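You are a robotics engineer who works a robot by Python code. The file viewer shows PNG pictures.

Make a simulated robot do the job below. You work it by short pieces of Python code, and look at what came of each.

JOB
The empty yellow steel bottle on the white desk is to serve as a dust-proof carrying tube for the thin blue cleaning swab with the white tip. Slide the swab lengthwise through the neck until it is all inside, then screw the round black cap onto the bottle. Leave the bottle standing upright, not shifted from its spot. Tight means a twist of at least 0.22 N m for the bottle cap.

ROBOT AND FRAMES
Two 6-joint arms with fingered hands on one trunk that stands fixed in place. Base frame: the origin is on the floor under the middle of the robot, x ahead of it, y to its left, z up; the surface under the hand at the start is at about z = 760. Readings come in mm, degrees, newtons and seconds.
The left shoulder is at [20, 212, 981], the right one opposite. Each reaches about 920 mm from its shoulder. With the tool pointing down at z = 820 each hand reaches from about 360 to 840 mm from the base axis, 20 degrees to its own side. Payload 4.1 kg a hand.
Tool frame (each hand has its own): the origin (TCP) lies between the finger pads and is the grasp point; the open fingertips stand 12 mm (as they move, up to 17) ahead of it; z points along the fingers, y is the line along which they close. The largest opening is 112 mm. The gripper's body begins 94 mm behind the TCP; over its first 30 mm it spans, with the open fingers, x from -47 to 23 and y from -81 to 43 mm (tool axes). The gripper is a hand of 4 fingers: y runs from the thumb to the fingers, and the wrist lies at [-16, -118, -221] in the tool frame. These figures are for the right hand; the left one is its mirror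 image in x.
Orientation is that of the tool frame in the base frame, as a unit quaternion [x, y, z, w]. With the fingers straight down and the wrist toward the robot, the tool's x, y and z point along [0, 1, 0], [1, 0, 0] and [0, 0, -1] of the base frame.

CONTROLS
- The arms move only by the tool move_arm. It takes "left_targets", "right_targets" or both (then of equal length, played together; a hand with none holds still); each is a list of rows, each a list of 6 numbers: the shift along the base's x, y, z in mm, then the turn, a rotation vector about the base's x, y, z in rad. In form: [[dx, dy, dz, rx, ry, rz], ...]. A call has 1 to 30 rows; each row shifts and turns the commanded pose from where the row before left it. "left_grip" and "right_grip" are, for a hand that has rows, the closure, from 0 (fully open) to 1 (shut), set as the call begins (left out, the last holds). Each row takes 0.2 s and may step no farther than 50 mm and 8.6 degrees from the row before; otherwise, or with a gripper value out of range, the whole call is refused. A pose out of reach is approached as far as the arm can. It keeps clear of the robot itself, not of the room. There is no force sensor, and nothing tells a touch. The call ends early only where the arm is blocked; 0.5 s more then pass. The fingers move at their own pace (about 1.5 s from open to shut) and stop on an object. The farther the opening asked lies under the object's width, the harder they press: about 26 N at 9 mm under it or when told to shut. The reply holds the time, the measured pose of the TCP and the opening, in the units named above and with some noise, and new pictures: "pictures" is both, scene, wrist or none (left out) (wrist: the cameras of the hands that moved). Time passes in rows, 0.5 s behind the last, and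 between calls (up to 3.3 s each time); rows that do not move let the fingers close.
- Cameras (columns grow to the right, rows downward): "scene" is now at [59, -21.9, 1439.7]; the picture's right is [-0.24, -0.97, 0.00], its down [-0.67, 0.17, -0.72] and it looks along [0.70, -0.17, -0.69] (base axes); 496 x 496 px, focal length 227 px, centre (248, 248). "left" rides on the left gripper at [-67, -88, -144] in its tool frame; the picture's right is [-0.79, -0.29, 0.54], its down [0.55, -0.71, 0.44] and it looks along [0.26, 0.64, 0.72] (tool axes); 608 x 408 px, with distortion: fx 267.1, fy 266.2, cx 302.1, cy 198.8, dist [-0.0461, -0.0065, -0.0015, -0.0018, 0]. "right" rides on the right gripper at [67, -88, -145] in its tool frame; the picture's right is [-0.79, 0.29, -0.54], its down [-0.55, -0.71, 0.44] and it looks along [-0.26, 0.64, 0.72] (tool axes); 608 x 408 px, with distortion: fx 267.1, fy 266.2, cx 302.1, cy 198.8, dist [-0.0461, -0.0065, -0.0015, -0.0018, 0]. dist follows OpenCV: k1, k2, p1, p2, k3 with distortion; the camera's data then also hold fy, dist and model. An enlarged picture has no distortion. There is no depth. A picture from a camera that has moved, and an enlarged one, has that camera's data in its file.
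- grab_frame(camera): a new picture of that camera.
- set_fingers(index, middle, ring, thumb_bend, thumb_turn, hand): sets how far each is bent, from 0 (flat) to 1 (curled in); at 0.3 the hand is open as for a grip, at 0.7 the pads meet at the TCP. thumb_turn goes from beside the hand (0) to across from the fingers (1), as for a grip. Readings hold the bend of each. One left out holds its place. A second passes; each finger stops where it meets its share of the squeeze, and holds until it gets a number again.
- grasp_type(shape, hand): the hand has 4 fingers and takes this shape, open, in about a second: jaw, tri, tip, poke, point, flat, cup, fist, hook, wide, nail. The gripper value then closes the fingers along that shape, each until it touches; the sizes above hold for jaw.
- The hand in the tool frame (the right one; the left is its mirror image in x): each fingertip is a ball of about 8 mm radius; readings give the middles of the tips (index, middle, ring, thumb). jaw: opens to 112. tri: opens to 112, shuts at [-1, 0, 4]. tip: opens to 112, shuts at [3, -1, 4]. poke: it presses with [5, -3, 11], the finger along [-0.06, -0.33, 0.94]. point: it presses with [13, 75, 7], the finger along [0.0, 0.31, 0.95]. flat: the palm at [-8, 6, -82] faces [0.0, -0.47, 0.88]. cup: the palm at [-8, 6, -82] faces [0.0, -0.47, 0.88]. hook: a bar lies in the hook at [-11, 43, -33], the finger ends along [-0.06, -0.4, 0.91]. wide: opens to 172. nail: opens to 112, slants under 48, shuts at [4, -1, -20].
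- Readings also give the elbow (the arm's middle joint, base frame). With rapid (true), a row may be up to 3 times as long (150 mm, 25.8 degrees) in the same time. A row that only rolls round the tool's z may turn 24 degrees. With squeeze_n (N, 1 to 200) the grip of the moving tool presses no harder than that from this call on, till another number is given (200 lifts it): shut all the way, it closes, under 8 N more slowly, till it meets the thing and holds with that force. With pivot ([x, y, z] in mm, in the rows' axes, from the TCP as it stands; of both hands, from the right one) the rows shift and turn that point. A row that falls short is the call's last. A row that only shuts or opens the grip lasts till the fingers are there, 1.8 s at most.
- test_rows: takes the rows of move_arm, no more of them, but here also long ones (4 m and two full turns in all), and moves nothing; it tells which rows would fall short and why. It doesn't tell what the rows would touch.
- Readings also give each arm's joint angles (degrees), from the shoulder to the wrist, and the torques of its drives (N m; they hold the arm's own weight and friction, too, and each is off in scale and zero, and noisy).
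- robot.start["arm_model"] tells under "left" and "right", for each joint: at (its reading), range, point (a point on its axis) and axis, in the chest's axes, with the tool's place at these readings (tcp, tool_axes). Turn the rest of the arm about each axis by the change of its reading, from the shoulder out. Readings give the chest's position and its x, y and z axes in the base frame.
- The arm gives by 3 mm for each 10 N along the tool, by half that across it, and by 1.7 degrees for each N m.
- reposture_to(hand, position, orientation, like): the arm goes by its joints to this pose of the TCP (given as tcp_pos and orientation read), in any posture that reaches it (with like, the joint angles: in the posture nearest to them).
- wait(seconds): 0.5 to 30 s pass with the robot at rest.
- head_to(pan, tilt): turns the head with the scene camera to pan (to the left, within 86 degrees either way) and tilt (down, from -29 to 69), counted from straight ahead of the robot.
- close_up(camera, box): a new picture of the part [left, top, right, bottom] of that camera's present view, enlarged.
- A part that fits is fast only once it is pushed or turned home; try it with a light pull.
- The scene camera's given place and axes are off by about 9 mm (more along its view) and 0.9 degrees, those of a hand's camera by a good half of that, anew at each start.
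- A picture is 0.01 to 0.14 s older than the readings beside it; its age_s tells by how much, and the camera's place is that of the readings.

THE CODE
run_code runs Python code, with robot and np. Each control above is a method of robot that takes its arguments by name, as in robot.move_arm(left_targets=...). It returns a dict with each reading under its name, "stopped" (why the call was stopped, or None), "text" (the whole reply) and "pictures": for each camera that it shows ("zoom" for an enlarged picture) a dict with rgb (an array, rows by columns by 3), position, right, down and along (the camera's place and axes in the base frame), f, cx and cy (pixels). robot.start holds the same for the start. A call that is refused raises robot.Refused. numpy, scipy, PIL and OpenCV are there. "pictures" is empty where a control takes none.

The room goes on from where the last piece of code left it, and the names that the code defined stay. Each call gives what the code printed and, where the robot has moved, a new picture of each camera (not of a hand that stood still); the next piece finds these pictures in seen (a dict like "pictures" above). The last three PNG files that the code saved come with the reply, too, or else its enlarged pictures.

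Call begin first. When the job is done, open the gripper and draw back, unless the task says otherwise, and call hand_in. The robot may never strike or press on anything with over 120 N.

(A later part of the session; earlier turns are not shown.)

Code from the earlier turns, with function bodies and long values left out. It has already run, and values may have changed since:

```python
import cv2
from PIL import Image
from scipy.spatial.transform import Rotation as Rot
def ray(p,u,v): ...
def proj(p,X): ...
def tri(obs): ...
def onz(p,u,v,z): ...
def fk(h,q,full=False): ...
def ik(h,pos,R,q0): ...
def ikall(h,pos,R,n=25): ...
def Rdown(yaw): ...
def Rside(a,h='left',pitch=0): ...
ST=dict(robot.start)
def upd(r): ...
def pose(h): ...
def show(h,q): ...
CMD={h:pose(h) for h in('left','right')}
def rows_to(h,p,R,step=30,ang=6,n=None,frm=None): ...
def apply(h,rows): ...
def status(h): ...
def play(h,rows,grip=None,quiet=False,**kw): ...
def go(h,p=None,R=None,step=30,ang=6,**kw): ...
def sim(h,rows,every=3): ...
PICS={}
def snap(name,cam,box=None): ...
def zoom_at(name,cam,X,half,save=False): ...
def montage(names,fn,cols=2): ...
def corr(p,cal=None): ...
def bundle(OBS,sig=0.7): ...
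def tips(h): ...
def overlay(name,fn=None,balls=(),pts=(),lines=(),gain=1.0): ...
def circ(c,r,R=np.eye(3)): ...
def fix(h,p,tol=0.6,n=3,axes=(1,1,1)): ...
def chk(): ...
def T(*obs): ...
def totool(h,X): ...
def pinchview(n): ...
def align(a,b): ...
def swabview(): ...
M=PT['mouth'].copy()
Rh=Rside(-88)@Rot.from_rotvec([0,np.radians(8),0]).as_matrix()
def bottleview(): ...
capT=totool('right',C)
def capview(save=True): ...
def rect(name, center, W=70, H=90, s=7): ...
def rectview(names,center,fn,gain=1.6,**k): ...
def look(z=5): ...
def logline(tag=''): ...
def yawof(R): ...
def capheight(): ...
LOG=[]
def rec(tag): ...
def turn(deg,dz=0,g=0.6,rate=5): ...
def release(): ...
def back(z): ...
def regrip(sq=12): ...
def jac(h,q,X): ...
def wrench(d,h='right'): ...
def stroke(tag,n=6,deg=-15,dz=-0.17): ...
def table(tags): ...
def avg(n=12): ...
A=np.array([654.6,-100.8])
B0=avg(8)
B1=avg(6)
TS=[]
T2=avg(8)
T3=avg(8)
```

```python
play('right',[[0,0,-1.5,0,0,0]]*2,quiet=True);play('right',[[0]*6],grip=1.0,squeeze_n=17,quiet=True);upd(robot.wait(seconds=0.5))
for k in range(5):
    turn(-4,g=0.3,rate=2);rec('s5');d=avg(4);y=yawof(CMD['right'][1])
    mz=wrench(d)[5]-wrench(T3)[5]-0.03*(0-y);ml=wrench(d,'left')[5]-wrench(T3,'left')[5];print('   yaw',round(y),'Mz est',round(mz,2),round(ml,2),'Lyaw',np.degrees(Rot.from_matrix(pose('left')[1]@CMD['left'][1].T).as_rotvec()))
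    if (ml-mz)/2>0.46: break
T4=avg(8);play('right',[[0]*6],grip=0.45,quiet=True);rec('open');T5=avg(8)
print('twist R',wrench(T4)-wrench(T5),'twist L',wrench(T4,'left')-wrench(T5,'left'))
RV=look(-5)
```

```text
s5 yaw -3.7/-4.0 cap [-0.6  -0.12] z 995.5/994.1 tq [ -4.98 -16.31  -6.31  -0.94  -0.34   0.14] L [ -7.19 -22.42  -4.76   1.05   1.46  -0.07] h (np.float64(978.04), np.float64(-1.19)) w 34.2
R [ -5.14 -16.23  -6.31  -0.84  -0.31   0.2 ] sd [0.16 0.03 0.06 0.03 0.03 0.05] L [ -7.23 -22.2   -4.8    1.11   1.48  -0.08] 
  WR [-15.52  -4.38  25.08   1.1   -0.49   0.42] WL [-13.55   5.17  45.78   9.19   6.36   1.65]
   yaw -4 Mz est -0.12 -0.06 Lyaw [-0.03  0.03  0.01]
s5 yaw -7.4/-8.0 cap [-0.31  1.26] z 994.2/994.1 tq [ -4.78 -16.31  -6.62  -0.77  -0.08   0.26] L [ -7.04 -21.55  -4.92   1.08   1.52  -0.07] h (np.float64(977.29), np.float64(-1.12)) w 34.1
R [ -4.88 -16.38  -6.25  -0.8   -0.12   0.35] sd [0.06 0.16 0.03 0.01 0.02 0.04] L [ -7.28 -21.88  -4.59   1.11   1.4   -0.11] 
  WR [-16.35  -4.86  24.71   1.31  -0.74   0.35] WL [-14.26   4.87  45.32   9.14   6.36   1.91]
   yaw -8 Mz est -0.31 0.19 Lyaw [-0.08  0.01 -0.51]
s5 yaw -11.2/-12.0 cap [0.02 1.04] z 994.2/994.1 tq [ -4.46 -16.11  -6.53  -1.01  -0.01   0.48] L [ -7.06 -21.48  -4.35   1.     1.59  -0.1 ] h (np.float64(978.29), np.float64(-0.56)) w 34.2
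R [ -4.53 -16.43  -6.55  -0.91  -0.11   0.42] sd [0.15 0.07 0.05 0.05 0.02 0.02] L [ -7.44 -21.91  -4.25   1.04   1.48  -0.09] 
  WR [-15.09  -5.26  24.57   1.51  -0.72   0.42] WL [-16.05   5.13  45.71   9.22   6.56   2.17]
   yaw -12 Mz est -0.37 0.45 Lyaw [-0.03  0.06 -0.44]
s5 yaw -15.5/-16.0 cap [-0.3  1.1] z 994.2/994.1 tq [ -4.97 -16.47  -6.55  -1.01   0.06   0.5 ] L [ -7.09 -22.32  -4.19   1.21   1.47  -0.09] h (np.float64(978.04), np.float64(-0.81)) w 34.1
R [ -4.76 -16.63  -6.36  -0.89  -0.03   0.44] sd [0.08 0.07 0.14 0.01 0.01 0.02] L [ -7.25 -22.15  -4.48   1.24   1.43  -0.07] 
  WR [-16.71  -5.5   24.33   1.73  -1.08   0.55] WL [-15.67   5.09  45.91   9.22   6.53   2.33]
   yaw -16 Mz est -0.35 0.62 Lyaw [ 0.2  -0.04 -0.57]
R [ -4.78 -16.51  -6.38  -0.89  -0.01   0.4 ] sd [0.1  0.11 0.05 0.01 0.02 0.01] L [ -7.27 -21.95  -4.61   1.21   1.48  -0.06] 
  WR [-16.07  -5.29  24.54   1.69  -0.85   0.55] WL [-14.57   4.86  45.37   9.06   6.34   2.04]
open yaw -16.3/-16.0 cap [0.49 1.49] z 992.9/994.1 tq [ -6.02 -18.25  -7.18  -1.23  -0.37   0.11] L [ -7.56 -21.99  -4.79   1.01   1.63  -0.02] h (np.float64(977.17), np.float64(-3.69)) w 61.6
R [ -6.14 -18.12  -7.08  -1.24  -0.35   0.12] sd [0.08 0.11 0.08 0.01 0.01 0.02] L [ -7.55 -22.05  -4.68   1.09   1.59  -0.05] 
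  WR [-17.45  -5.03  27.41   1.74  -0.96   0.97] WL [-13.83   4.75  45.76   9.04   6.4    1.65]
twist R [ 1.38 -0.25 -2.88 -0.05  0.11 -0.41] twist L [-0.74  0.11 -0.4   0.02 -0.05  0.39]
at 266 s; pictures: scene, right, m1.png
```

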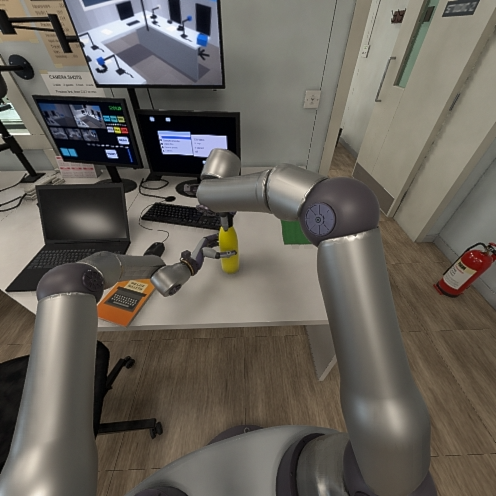

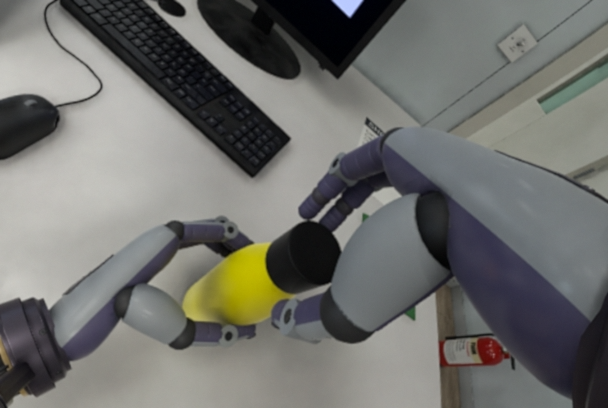

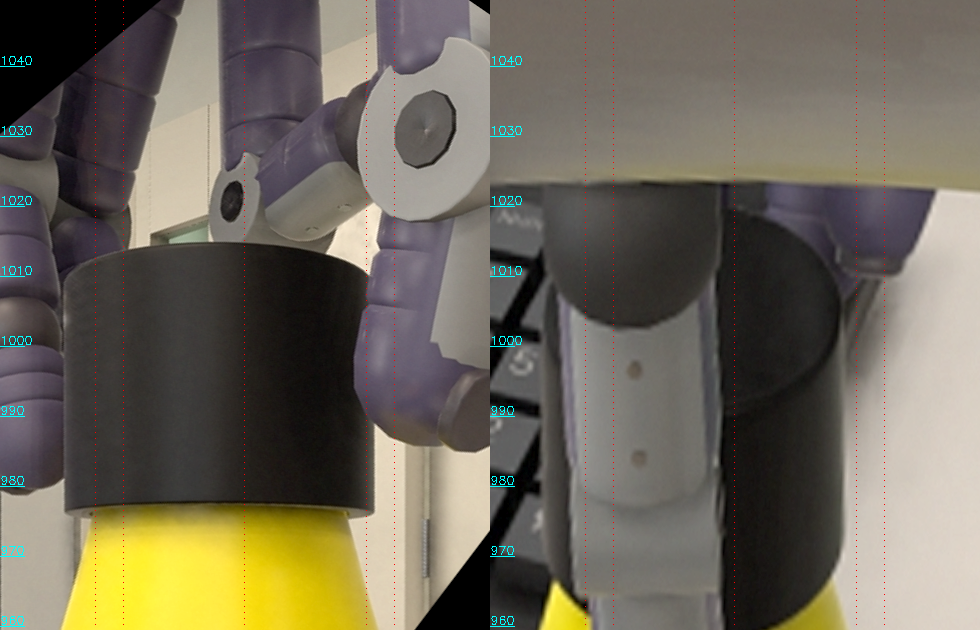

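```python
go('right',CMD['right'][0]+[0,0,60],step=12,quiet=True)
rr=rows_to('right',[520,-280,1090],Rdown(30));play('right',rr)
def bottlepos(tag):
    zoom_at(tag+'c','scene',[M[0],M[1],880],36);zoom_at(tag+'b','right',[M[0],M[1],880],70)
    res={}
    for n in (tag+'c',tag+'b'):
        im,r,xs,zs=rect(n,[M[0],M[1],880],W=110,H=260,s=4);f=im.astype(float);Y=(f[...,0]+f[...,1])/2-f[...,2]
        o=[]
        for z in(775,800,935,950):
            w=np.where(Y[np.argmin(abs(zs-z))]>0.3*Y[np.argmin(abs(zs-z))].max())[0];o.append([(xs[w.min()]+xs[w.max()])/2,xs[w.max()]-xs[w.min()]])
        res[n]=(r,np.array(o));print(n,r,np.array(o).T)
    Am=np.array([v[0][:2] for v in res.values()]);b=np.array([v[1][:,0] for v in res.values()]);d=np.linalg.solve(Am,b).T;print('offsets',d);return d
dB=bottlepos('B1')
PICS['Sb0']['cam']='scene'
rectview(['Sb0','B1c','B1b'],np.array([M[0],M[1],880]),'m1.png',W=110,H=300,s=3,gain=1.2);
```

```text
right t 269.3 p [ 519.6 -277.5 1089.7] err [-0.4  2.5 -0.3] rot [-0.11 -0.2  -0.  ] w 61.6 q [ -7.  13.   0.  85.  -4.  51. -28.]
B1c [-0.14 -0.99  0.  ] [[-5.75 -5.62 -6.   -6.12]
 [68.25 68.5  57.75 49.  ]]
B1b [ 0.53 -0.85  0.  ] [[-5.38 -5.38 -6.25 -6.12]
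 [68.   68.   59.25 50.5 ]]
offsets [[-0.69  5.9 ]
 [-0.85  5.8 ]
 [-1.71  6.3 ]
 [-1.35  6.37]]
at 269 s; pictures: scene, right, m1.png
```

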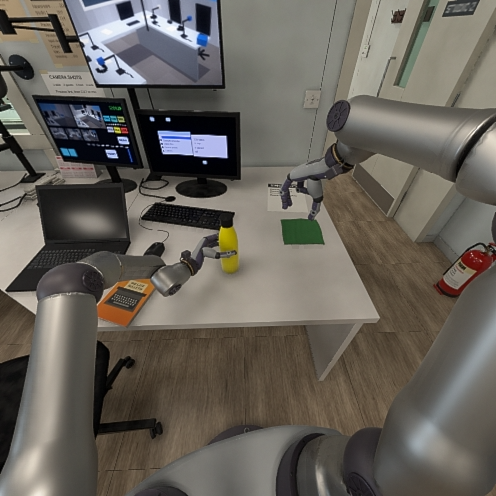

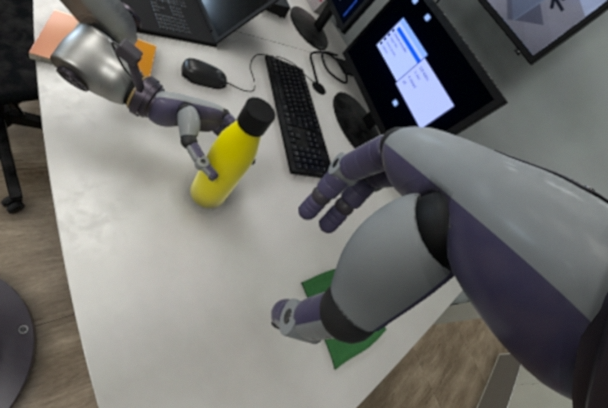

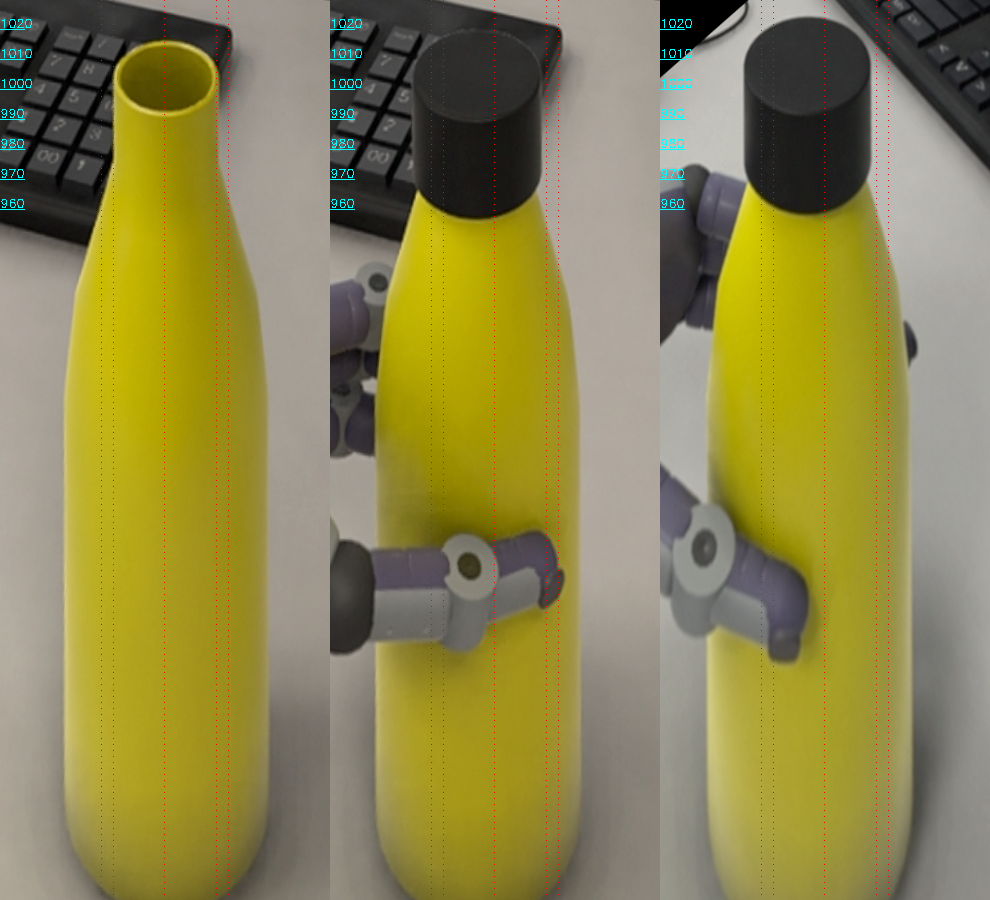

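```python
status('left');L0p=pose('left')[0]
play('left',[[0,0,1,0,0,0]]*3);play('left',[[0.25,-1.5,0,0,0,0]]*4);play('left',[[0,0,-1,0,0,0]]*3)
print(pose('left')[0]-L0p,ST['left_joint torques']);dB=bottlepos('B2')
rectview(['Sb0','B2c','B2b'],np.array([M[0],M[1],880]),'m1.png',W=110,H=300,s=3,gain=1.2);
```

```text
left t 269.3 p [ 656.  -107.2  878.2] err [ 0.66 -1.67  1.92] rot [ 0.09 -0.08  0.  ] w 52.7 q [ -4.  66.   0.  76. 116.  45. -72.]
left t 270.4 p [ 654.7 -106.4  878.3] err [-0.64 -0.87 -0.98] rot [-0.03  0.03  0.01] w 53.2 q [ -4.  66.   0.  76. 116.  45. -72.]
left t 271.7 p [ 656.7 -112.7  880.1] err [ 0.36 -1.17  0.82] rot [-0.03  0.03  0.01] w 53.0 q [ -5.  67.   0.  75. 116.  44. -72.]
left t 272.8 p [ 657.6 -113.3  877.6] err [ 1.26 -1.77  1.32] rot [-0.03  0.03  0.01] w 53.0 q [ -5.  67.   0.  75. 116.  44. -72.]
[ 1.6 -6.1 -0.6] [-8.31, -23.82, 0.08, -5.26, 1.34, 2.08, -0.03]
B2c [-0.14 -0.99  0.  ] [[ 1.75  1.5   0.   -0.12]
 [67.75 68.25 58.75 50.  ]]
B2b [ 0.52 -0.85  0.  ] [[ 0.88  0.62 -1.38 -1.38]
 [69.   69.   58.5  49.5 ]]
offsets [[-0.98 -1.63]
 [-1.03 -1.37]
 [-2.14  0.3 ]
 [-1.97  0.4 ]]
at 273 s; pictures: scene, left, m1.png
```

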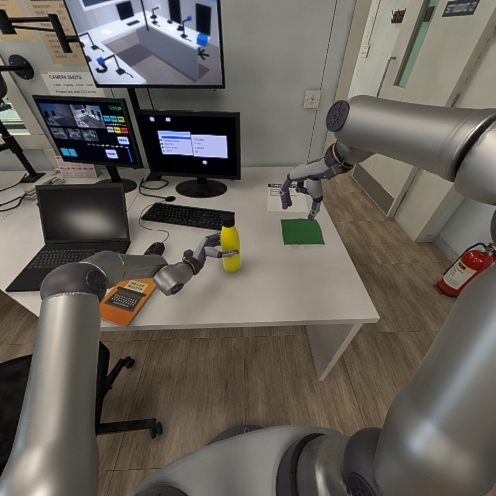

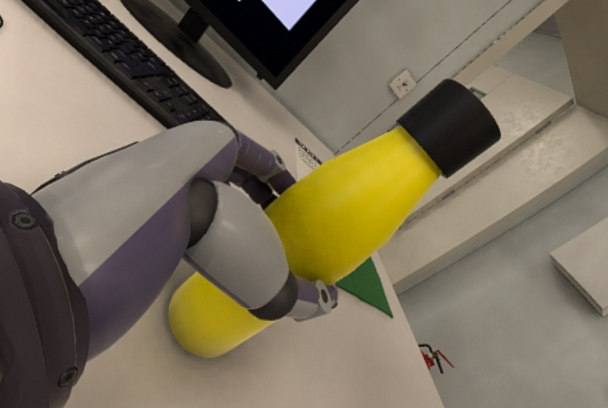

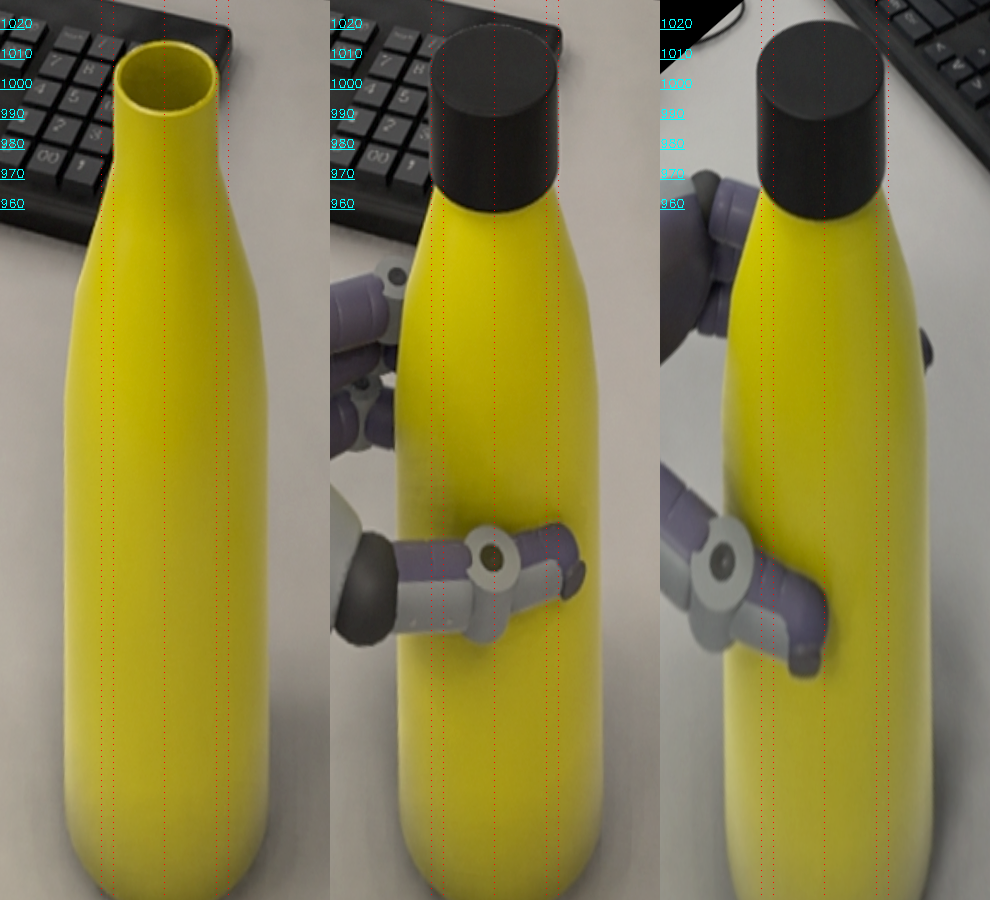

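```python
for k in range(4):
    play('left',[[0.1,0.3,-1,0,0,0]],quiet=True);print(pose('left')[0],ST['left_joint torques'])
    if ST['left_joint torques'][1]>-21.9: break
play('left',[[0]*6],grip=1.0,squeeze_n=5,quiet=True);upd(robot.wait(seconds=0.7))
play('left',[[0]*6],grip=0.36,quiet=True);play('left',[[0]*6],grip=0.0);upd(robot.wait(seconds=1))
print(tips('left'))
dB=bottlepos('B3')
go('left',CMD['left'][0]-Rh[:,2]*120,step=15)
go('left',[560,130,1030],step=25)
upd(robot.wait(seconds=2))
dB=bottlepos('B4')
rectview(['Sb0','B4c','B4b'],np.array([M[0],M[1],880]),'m1.png',W=110,H=320,s=3,gain=1.2);
```

```text
[ 657.6 -112.4  877. ] [-7.92, -23.15, 0.05, -5.1, 1.34, 1.92, -0.08]
[ 656.9 -112.   877.1] [-6.99, -20.41, 0.18, -4.37, 0.69, 1.09, -0.11]
left t 282.1 p [ 656.3 -112.   874.5] err [-0.24 -1.07  0.22] rot [-0.03  0.03  0.01] w 106.4 q [ -5.  67.   0.  75. 116.  45. -72.]
[[ 719.44 -114.5   885.81]
 [ 719.54 -112.    862.93]
 [ 719.62 -106.12  840.43]
 [ 592.85 -117.16  874.52]]
B3c [-0.14 -0.99  0.  ] [[-0.12  0.   -0.25 -0.38]
 [68.   68.75 58.25 49.5 ]]
B3b [ 0.52 -0.85  0.  ] [[ 7.38  5.38 -1.88 -2.  ]
 [52.5  56.   58.5  49.25]]
offsets [[11.63 -1.5 ]
 [ 8.35 -1.17]
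 [-2.58  0.61]
 [-2.61  0.74]]
left t 285.3 p [653.1   7.5 892.6] err [ 0.71 -0.33  1.62] rot [-0.03  0.03  0.01] w 106.4 q [  6.  59.   0.  79. 103.  50. -64.]
left t 287.6 p [ 559.2  128.4 1030.7] err [-0.8 -1.6  0.7] rot [ 0.03 -0.05  0.3 ] w 106.4 q [ 14.  31.   0.  98.  89.  55. -51.]
B4c [-0.14 -0.99  0.  ] [[-0.25 -0.12 -0.25 -0.25]
 [67.75 68.   58.25 49.75]]
B4b [ 0.52 -0.85  0.  ] [[-0.88 -1.   -1.75 -1.75]
 [69.   68.75 57.75 49.25]]
offsets [[-1.03  0.4 ]
 [-1.39  0.32]
 [-2.39  0.59]
 [-2.39  0.59]]
at 290 s; pictures: scene, left, m1.png
```

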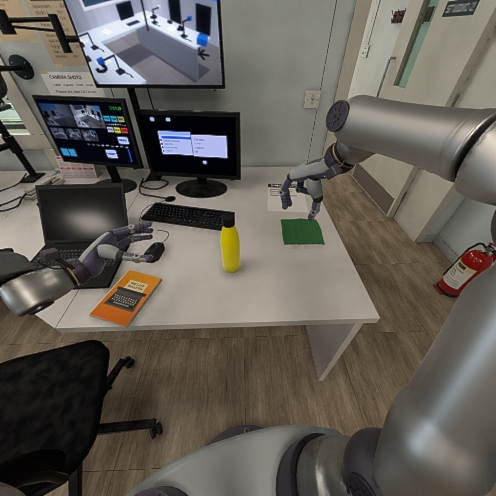

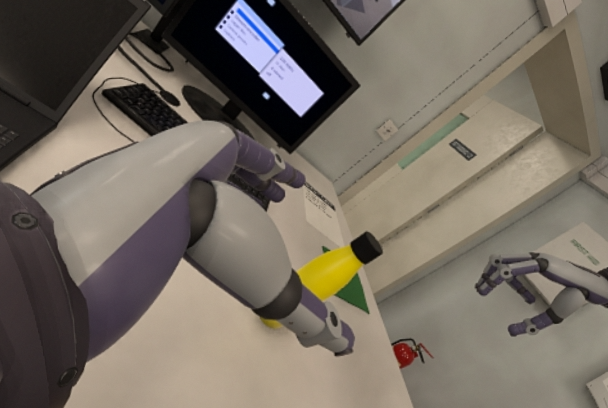

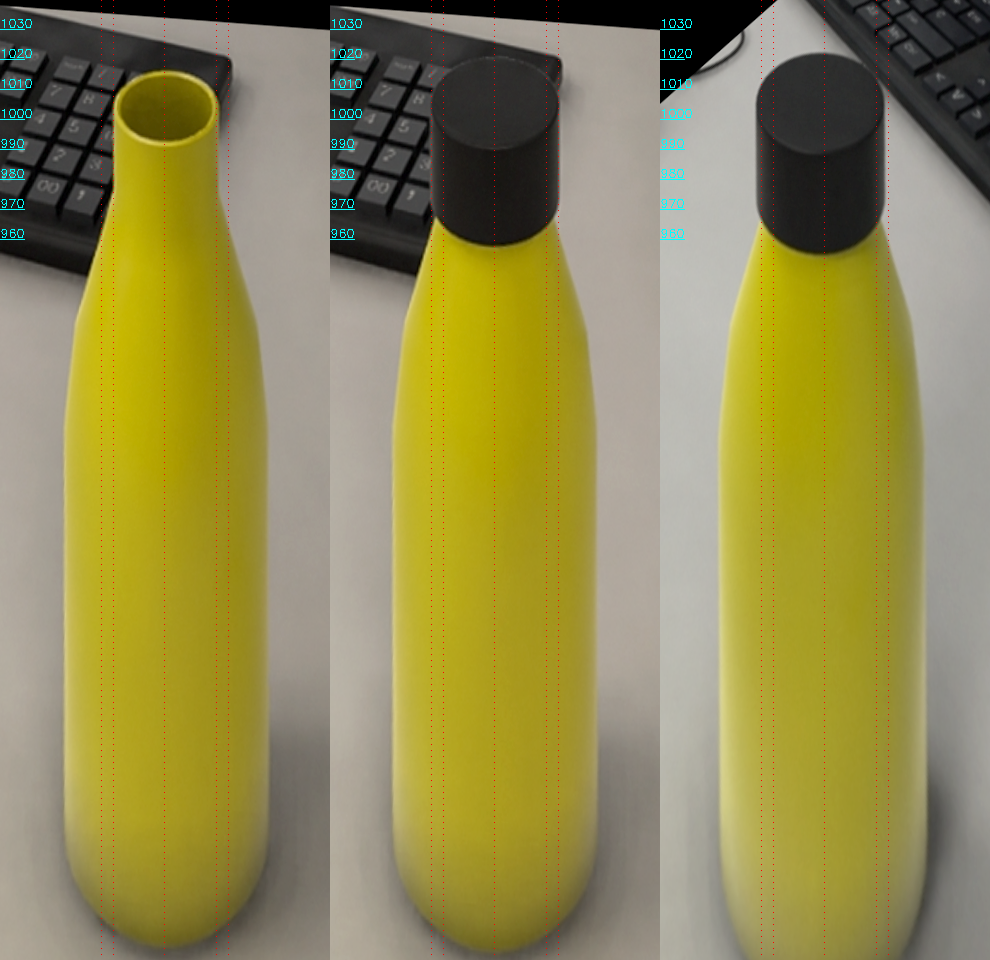

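```python
upd(robot.grasp_type(shape='jaw',hand='right'));play('right',[[0]*6],grip=0.0)
go('left',[480,140,1180],step=25,grip=0.0);go('right',[480,-300,1150],step=25)
a=robot.start['pictures']['scene']['rgb'][150:350,0:390];b=robot.grab_frame(camera='scene')['pictures']['scene']['rgb'][150:350,0:390]
Image.fromarray(cv2.resize(np.vstack([a,b]),None,fx=2.6,fy=2.6,interpolation=cv2.INTER_CUBIC)).save('m1.png')
```

```text
right t 290.9 p [ 519.6 -277.1 1089.6] err [-0.4  2.9 -0.4] rot [-0.26  0.02 -0.1 ] w 106.9 q [ -7.  13.   0.  85.  -4.  51. -27.]
left t 292.8 p [ 479.4  137.6 1180.1] err [-0.6 -2.4  0.1] rot [0.09 0.03 0.13] w 106.4 q [  8.   7.   0. 102.  77.  51. -26.]
right t 293.8 p [ 481.7 -296.4 1150.2] err [1.7 3.6 0.2] rot [-0.16 -0.04 -0.1 ] w 107.0 q [ -8.   7.   0.  79.  -4.  62. -27.]
at 294 s; pictures: scene, right, left, m1.png
```

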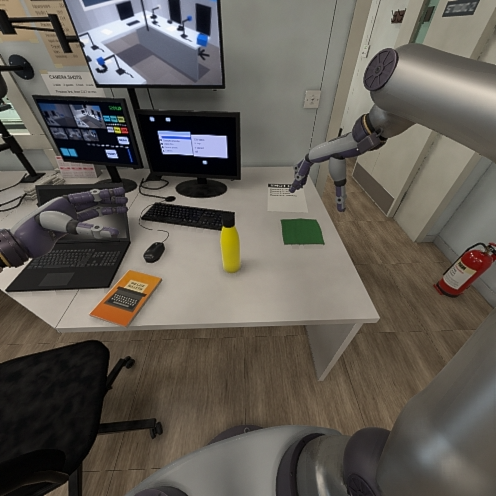

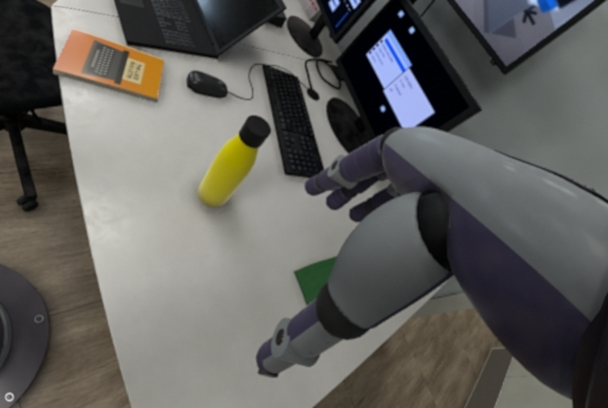

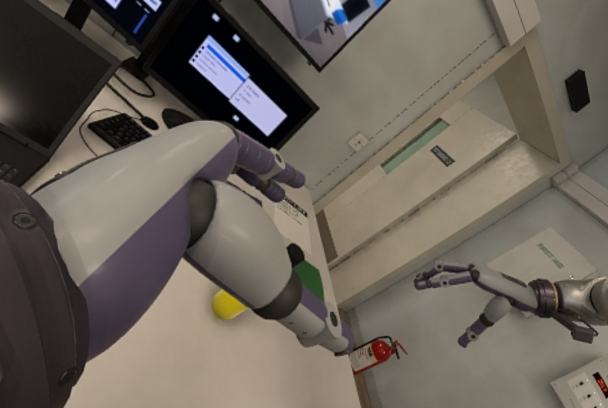

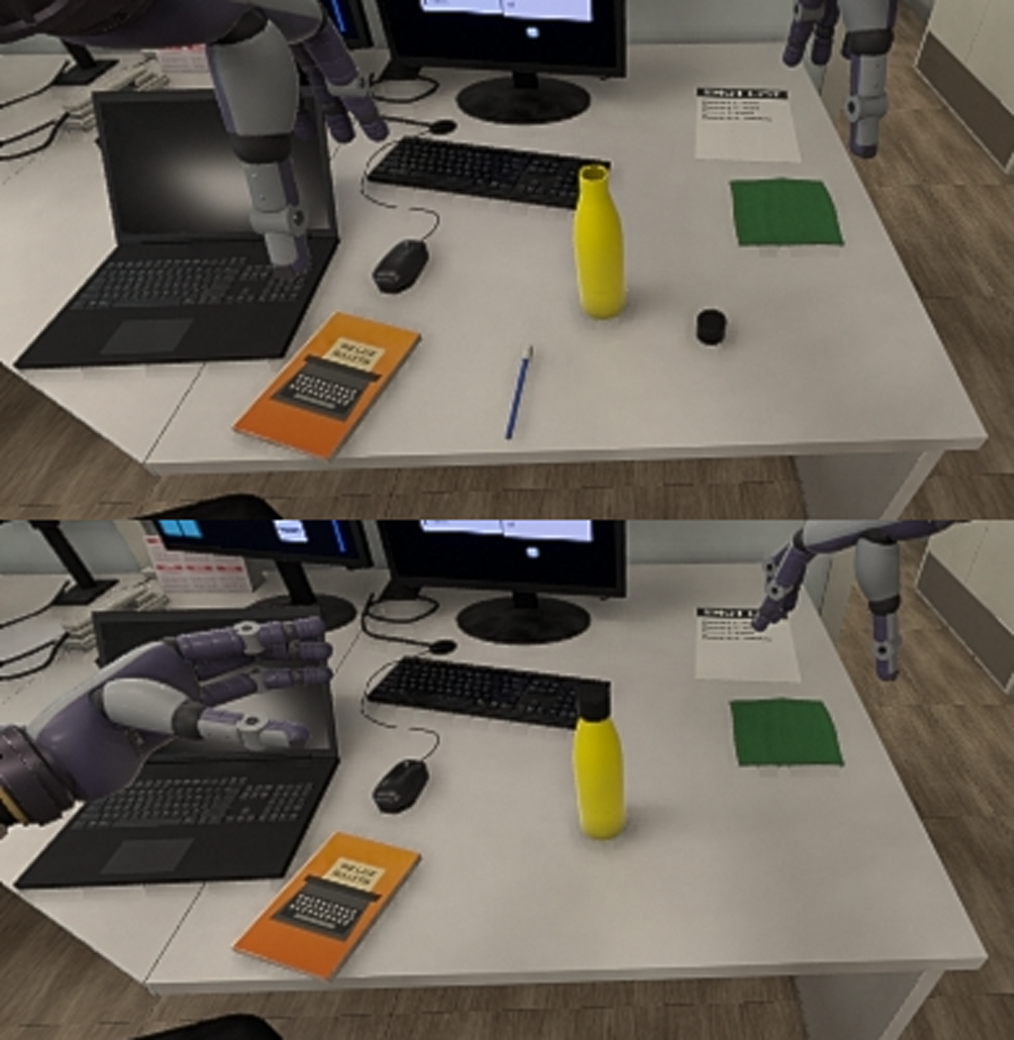

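Request:
hand_in()

```text
Handed in.
```

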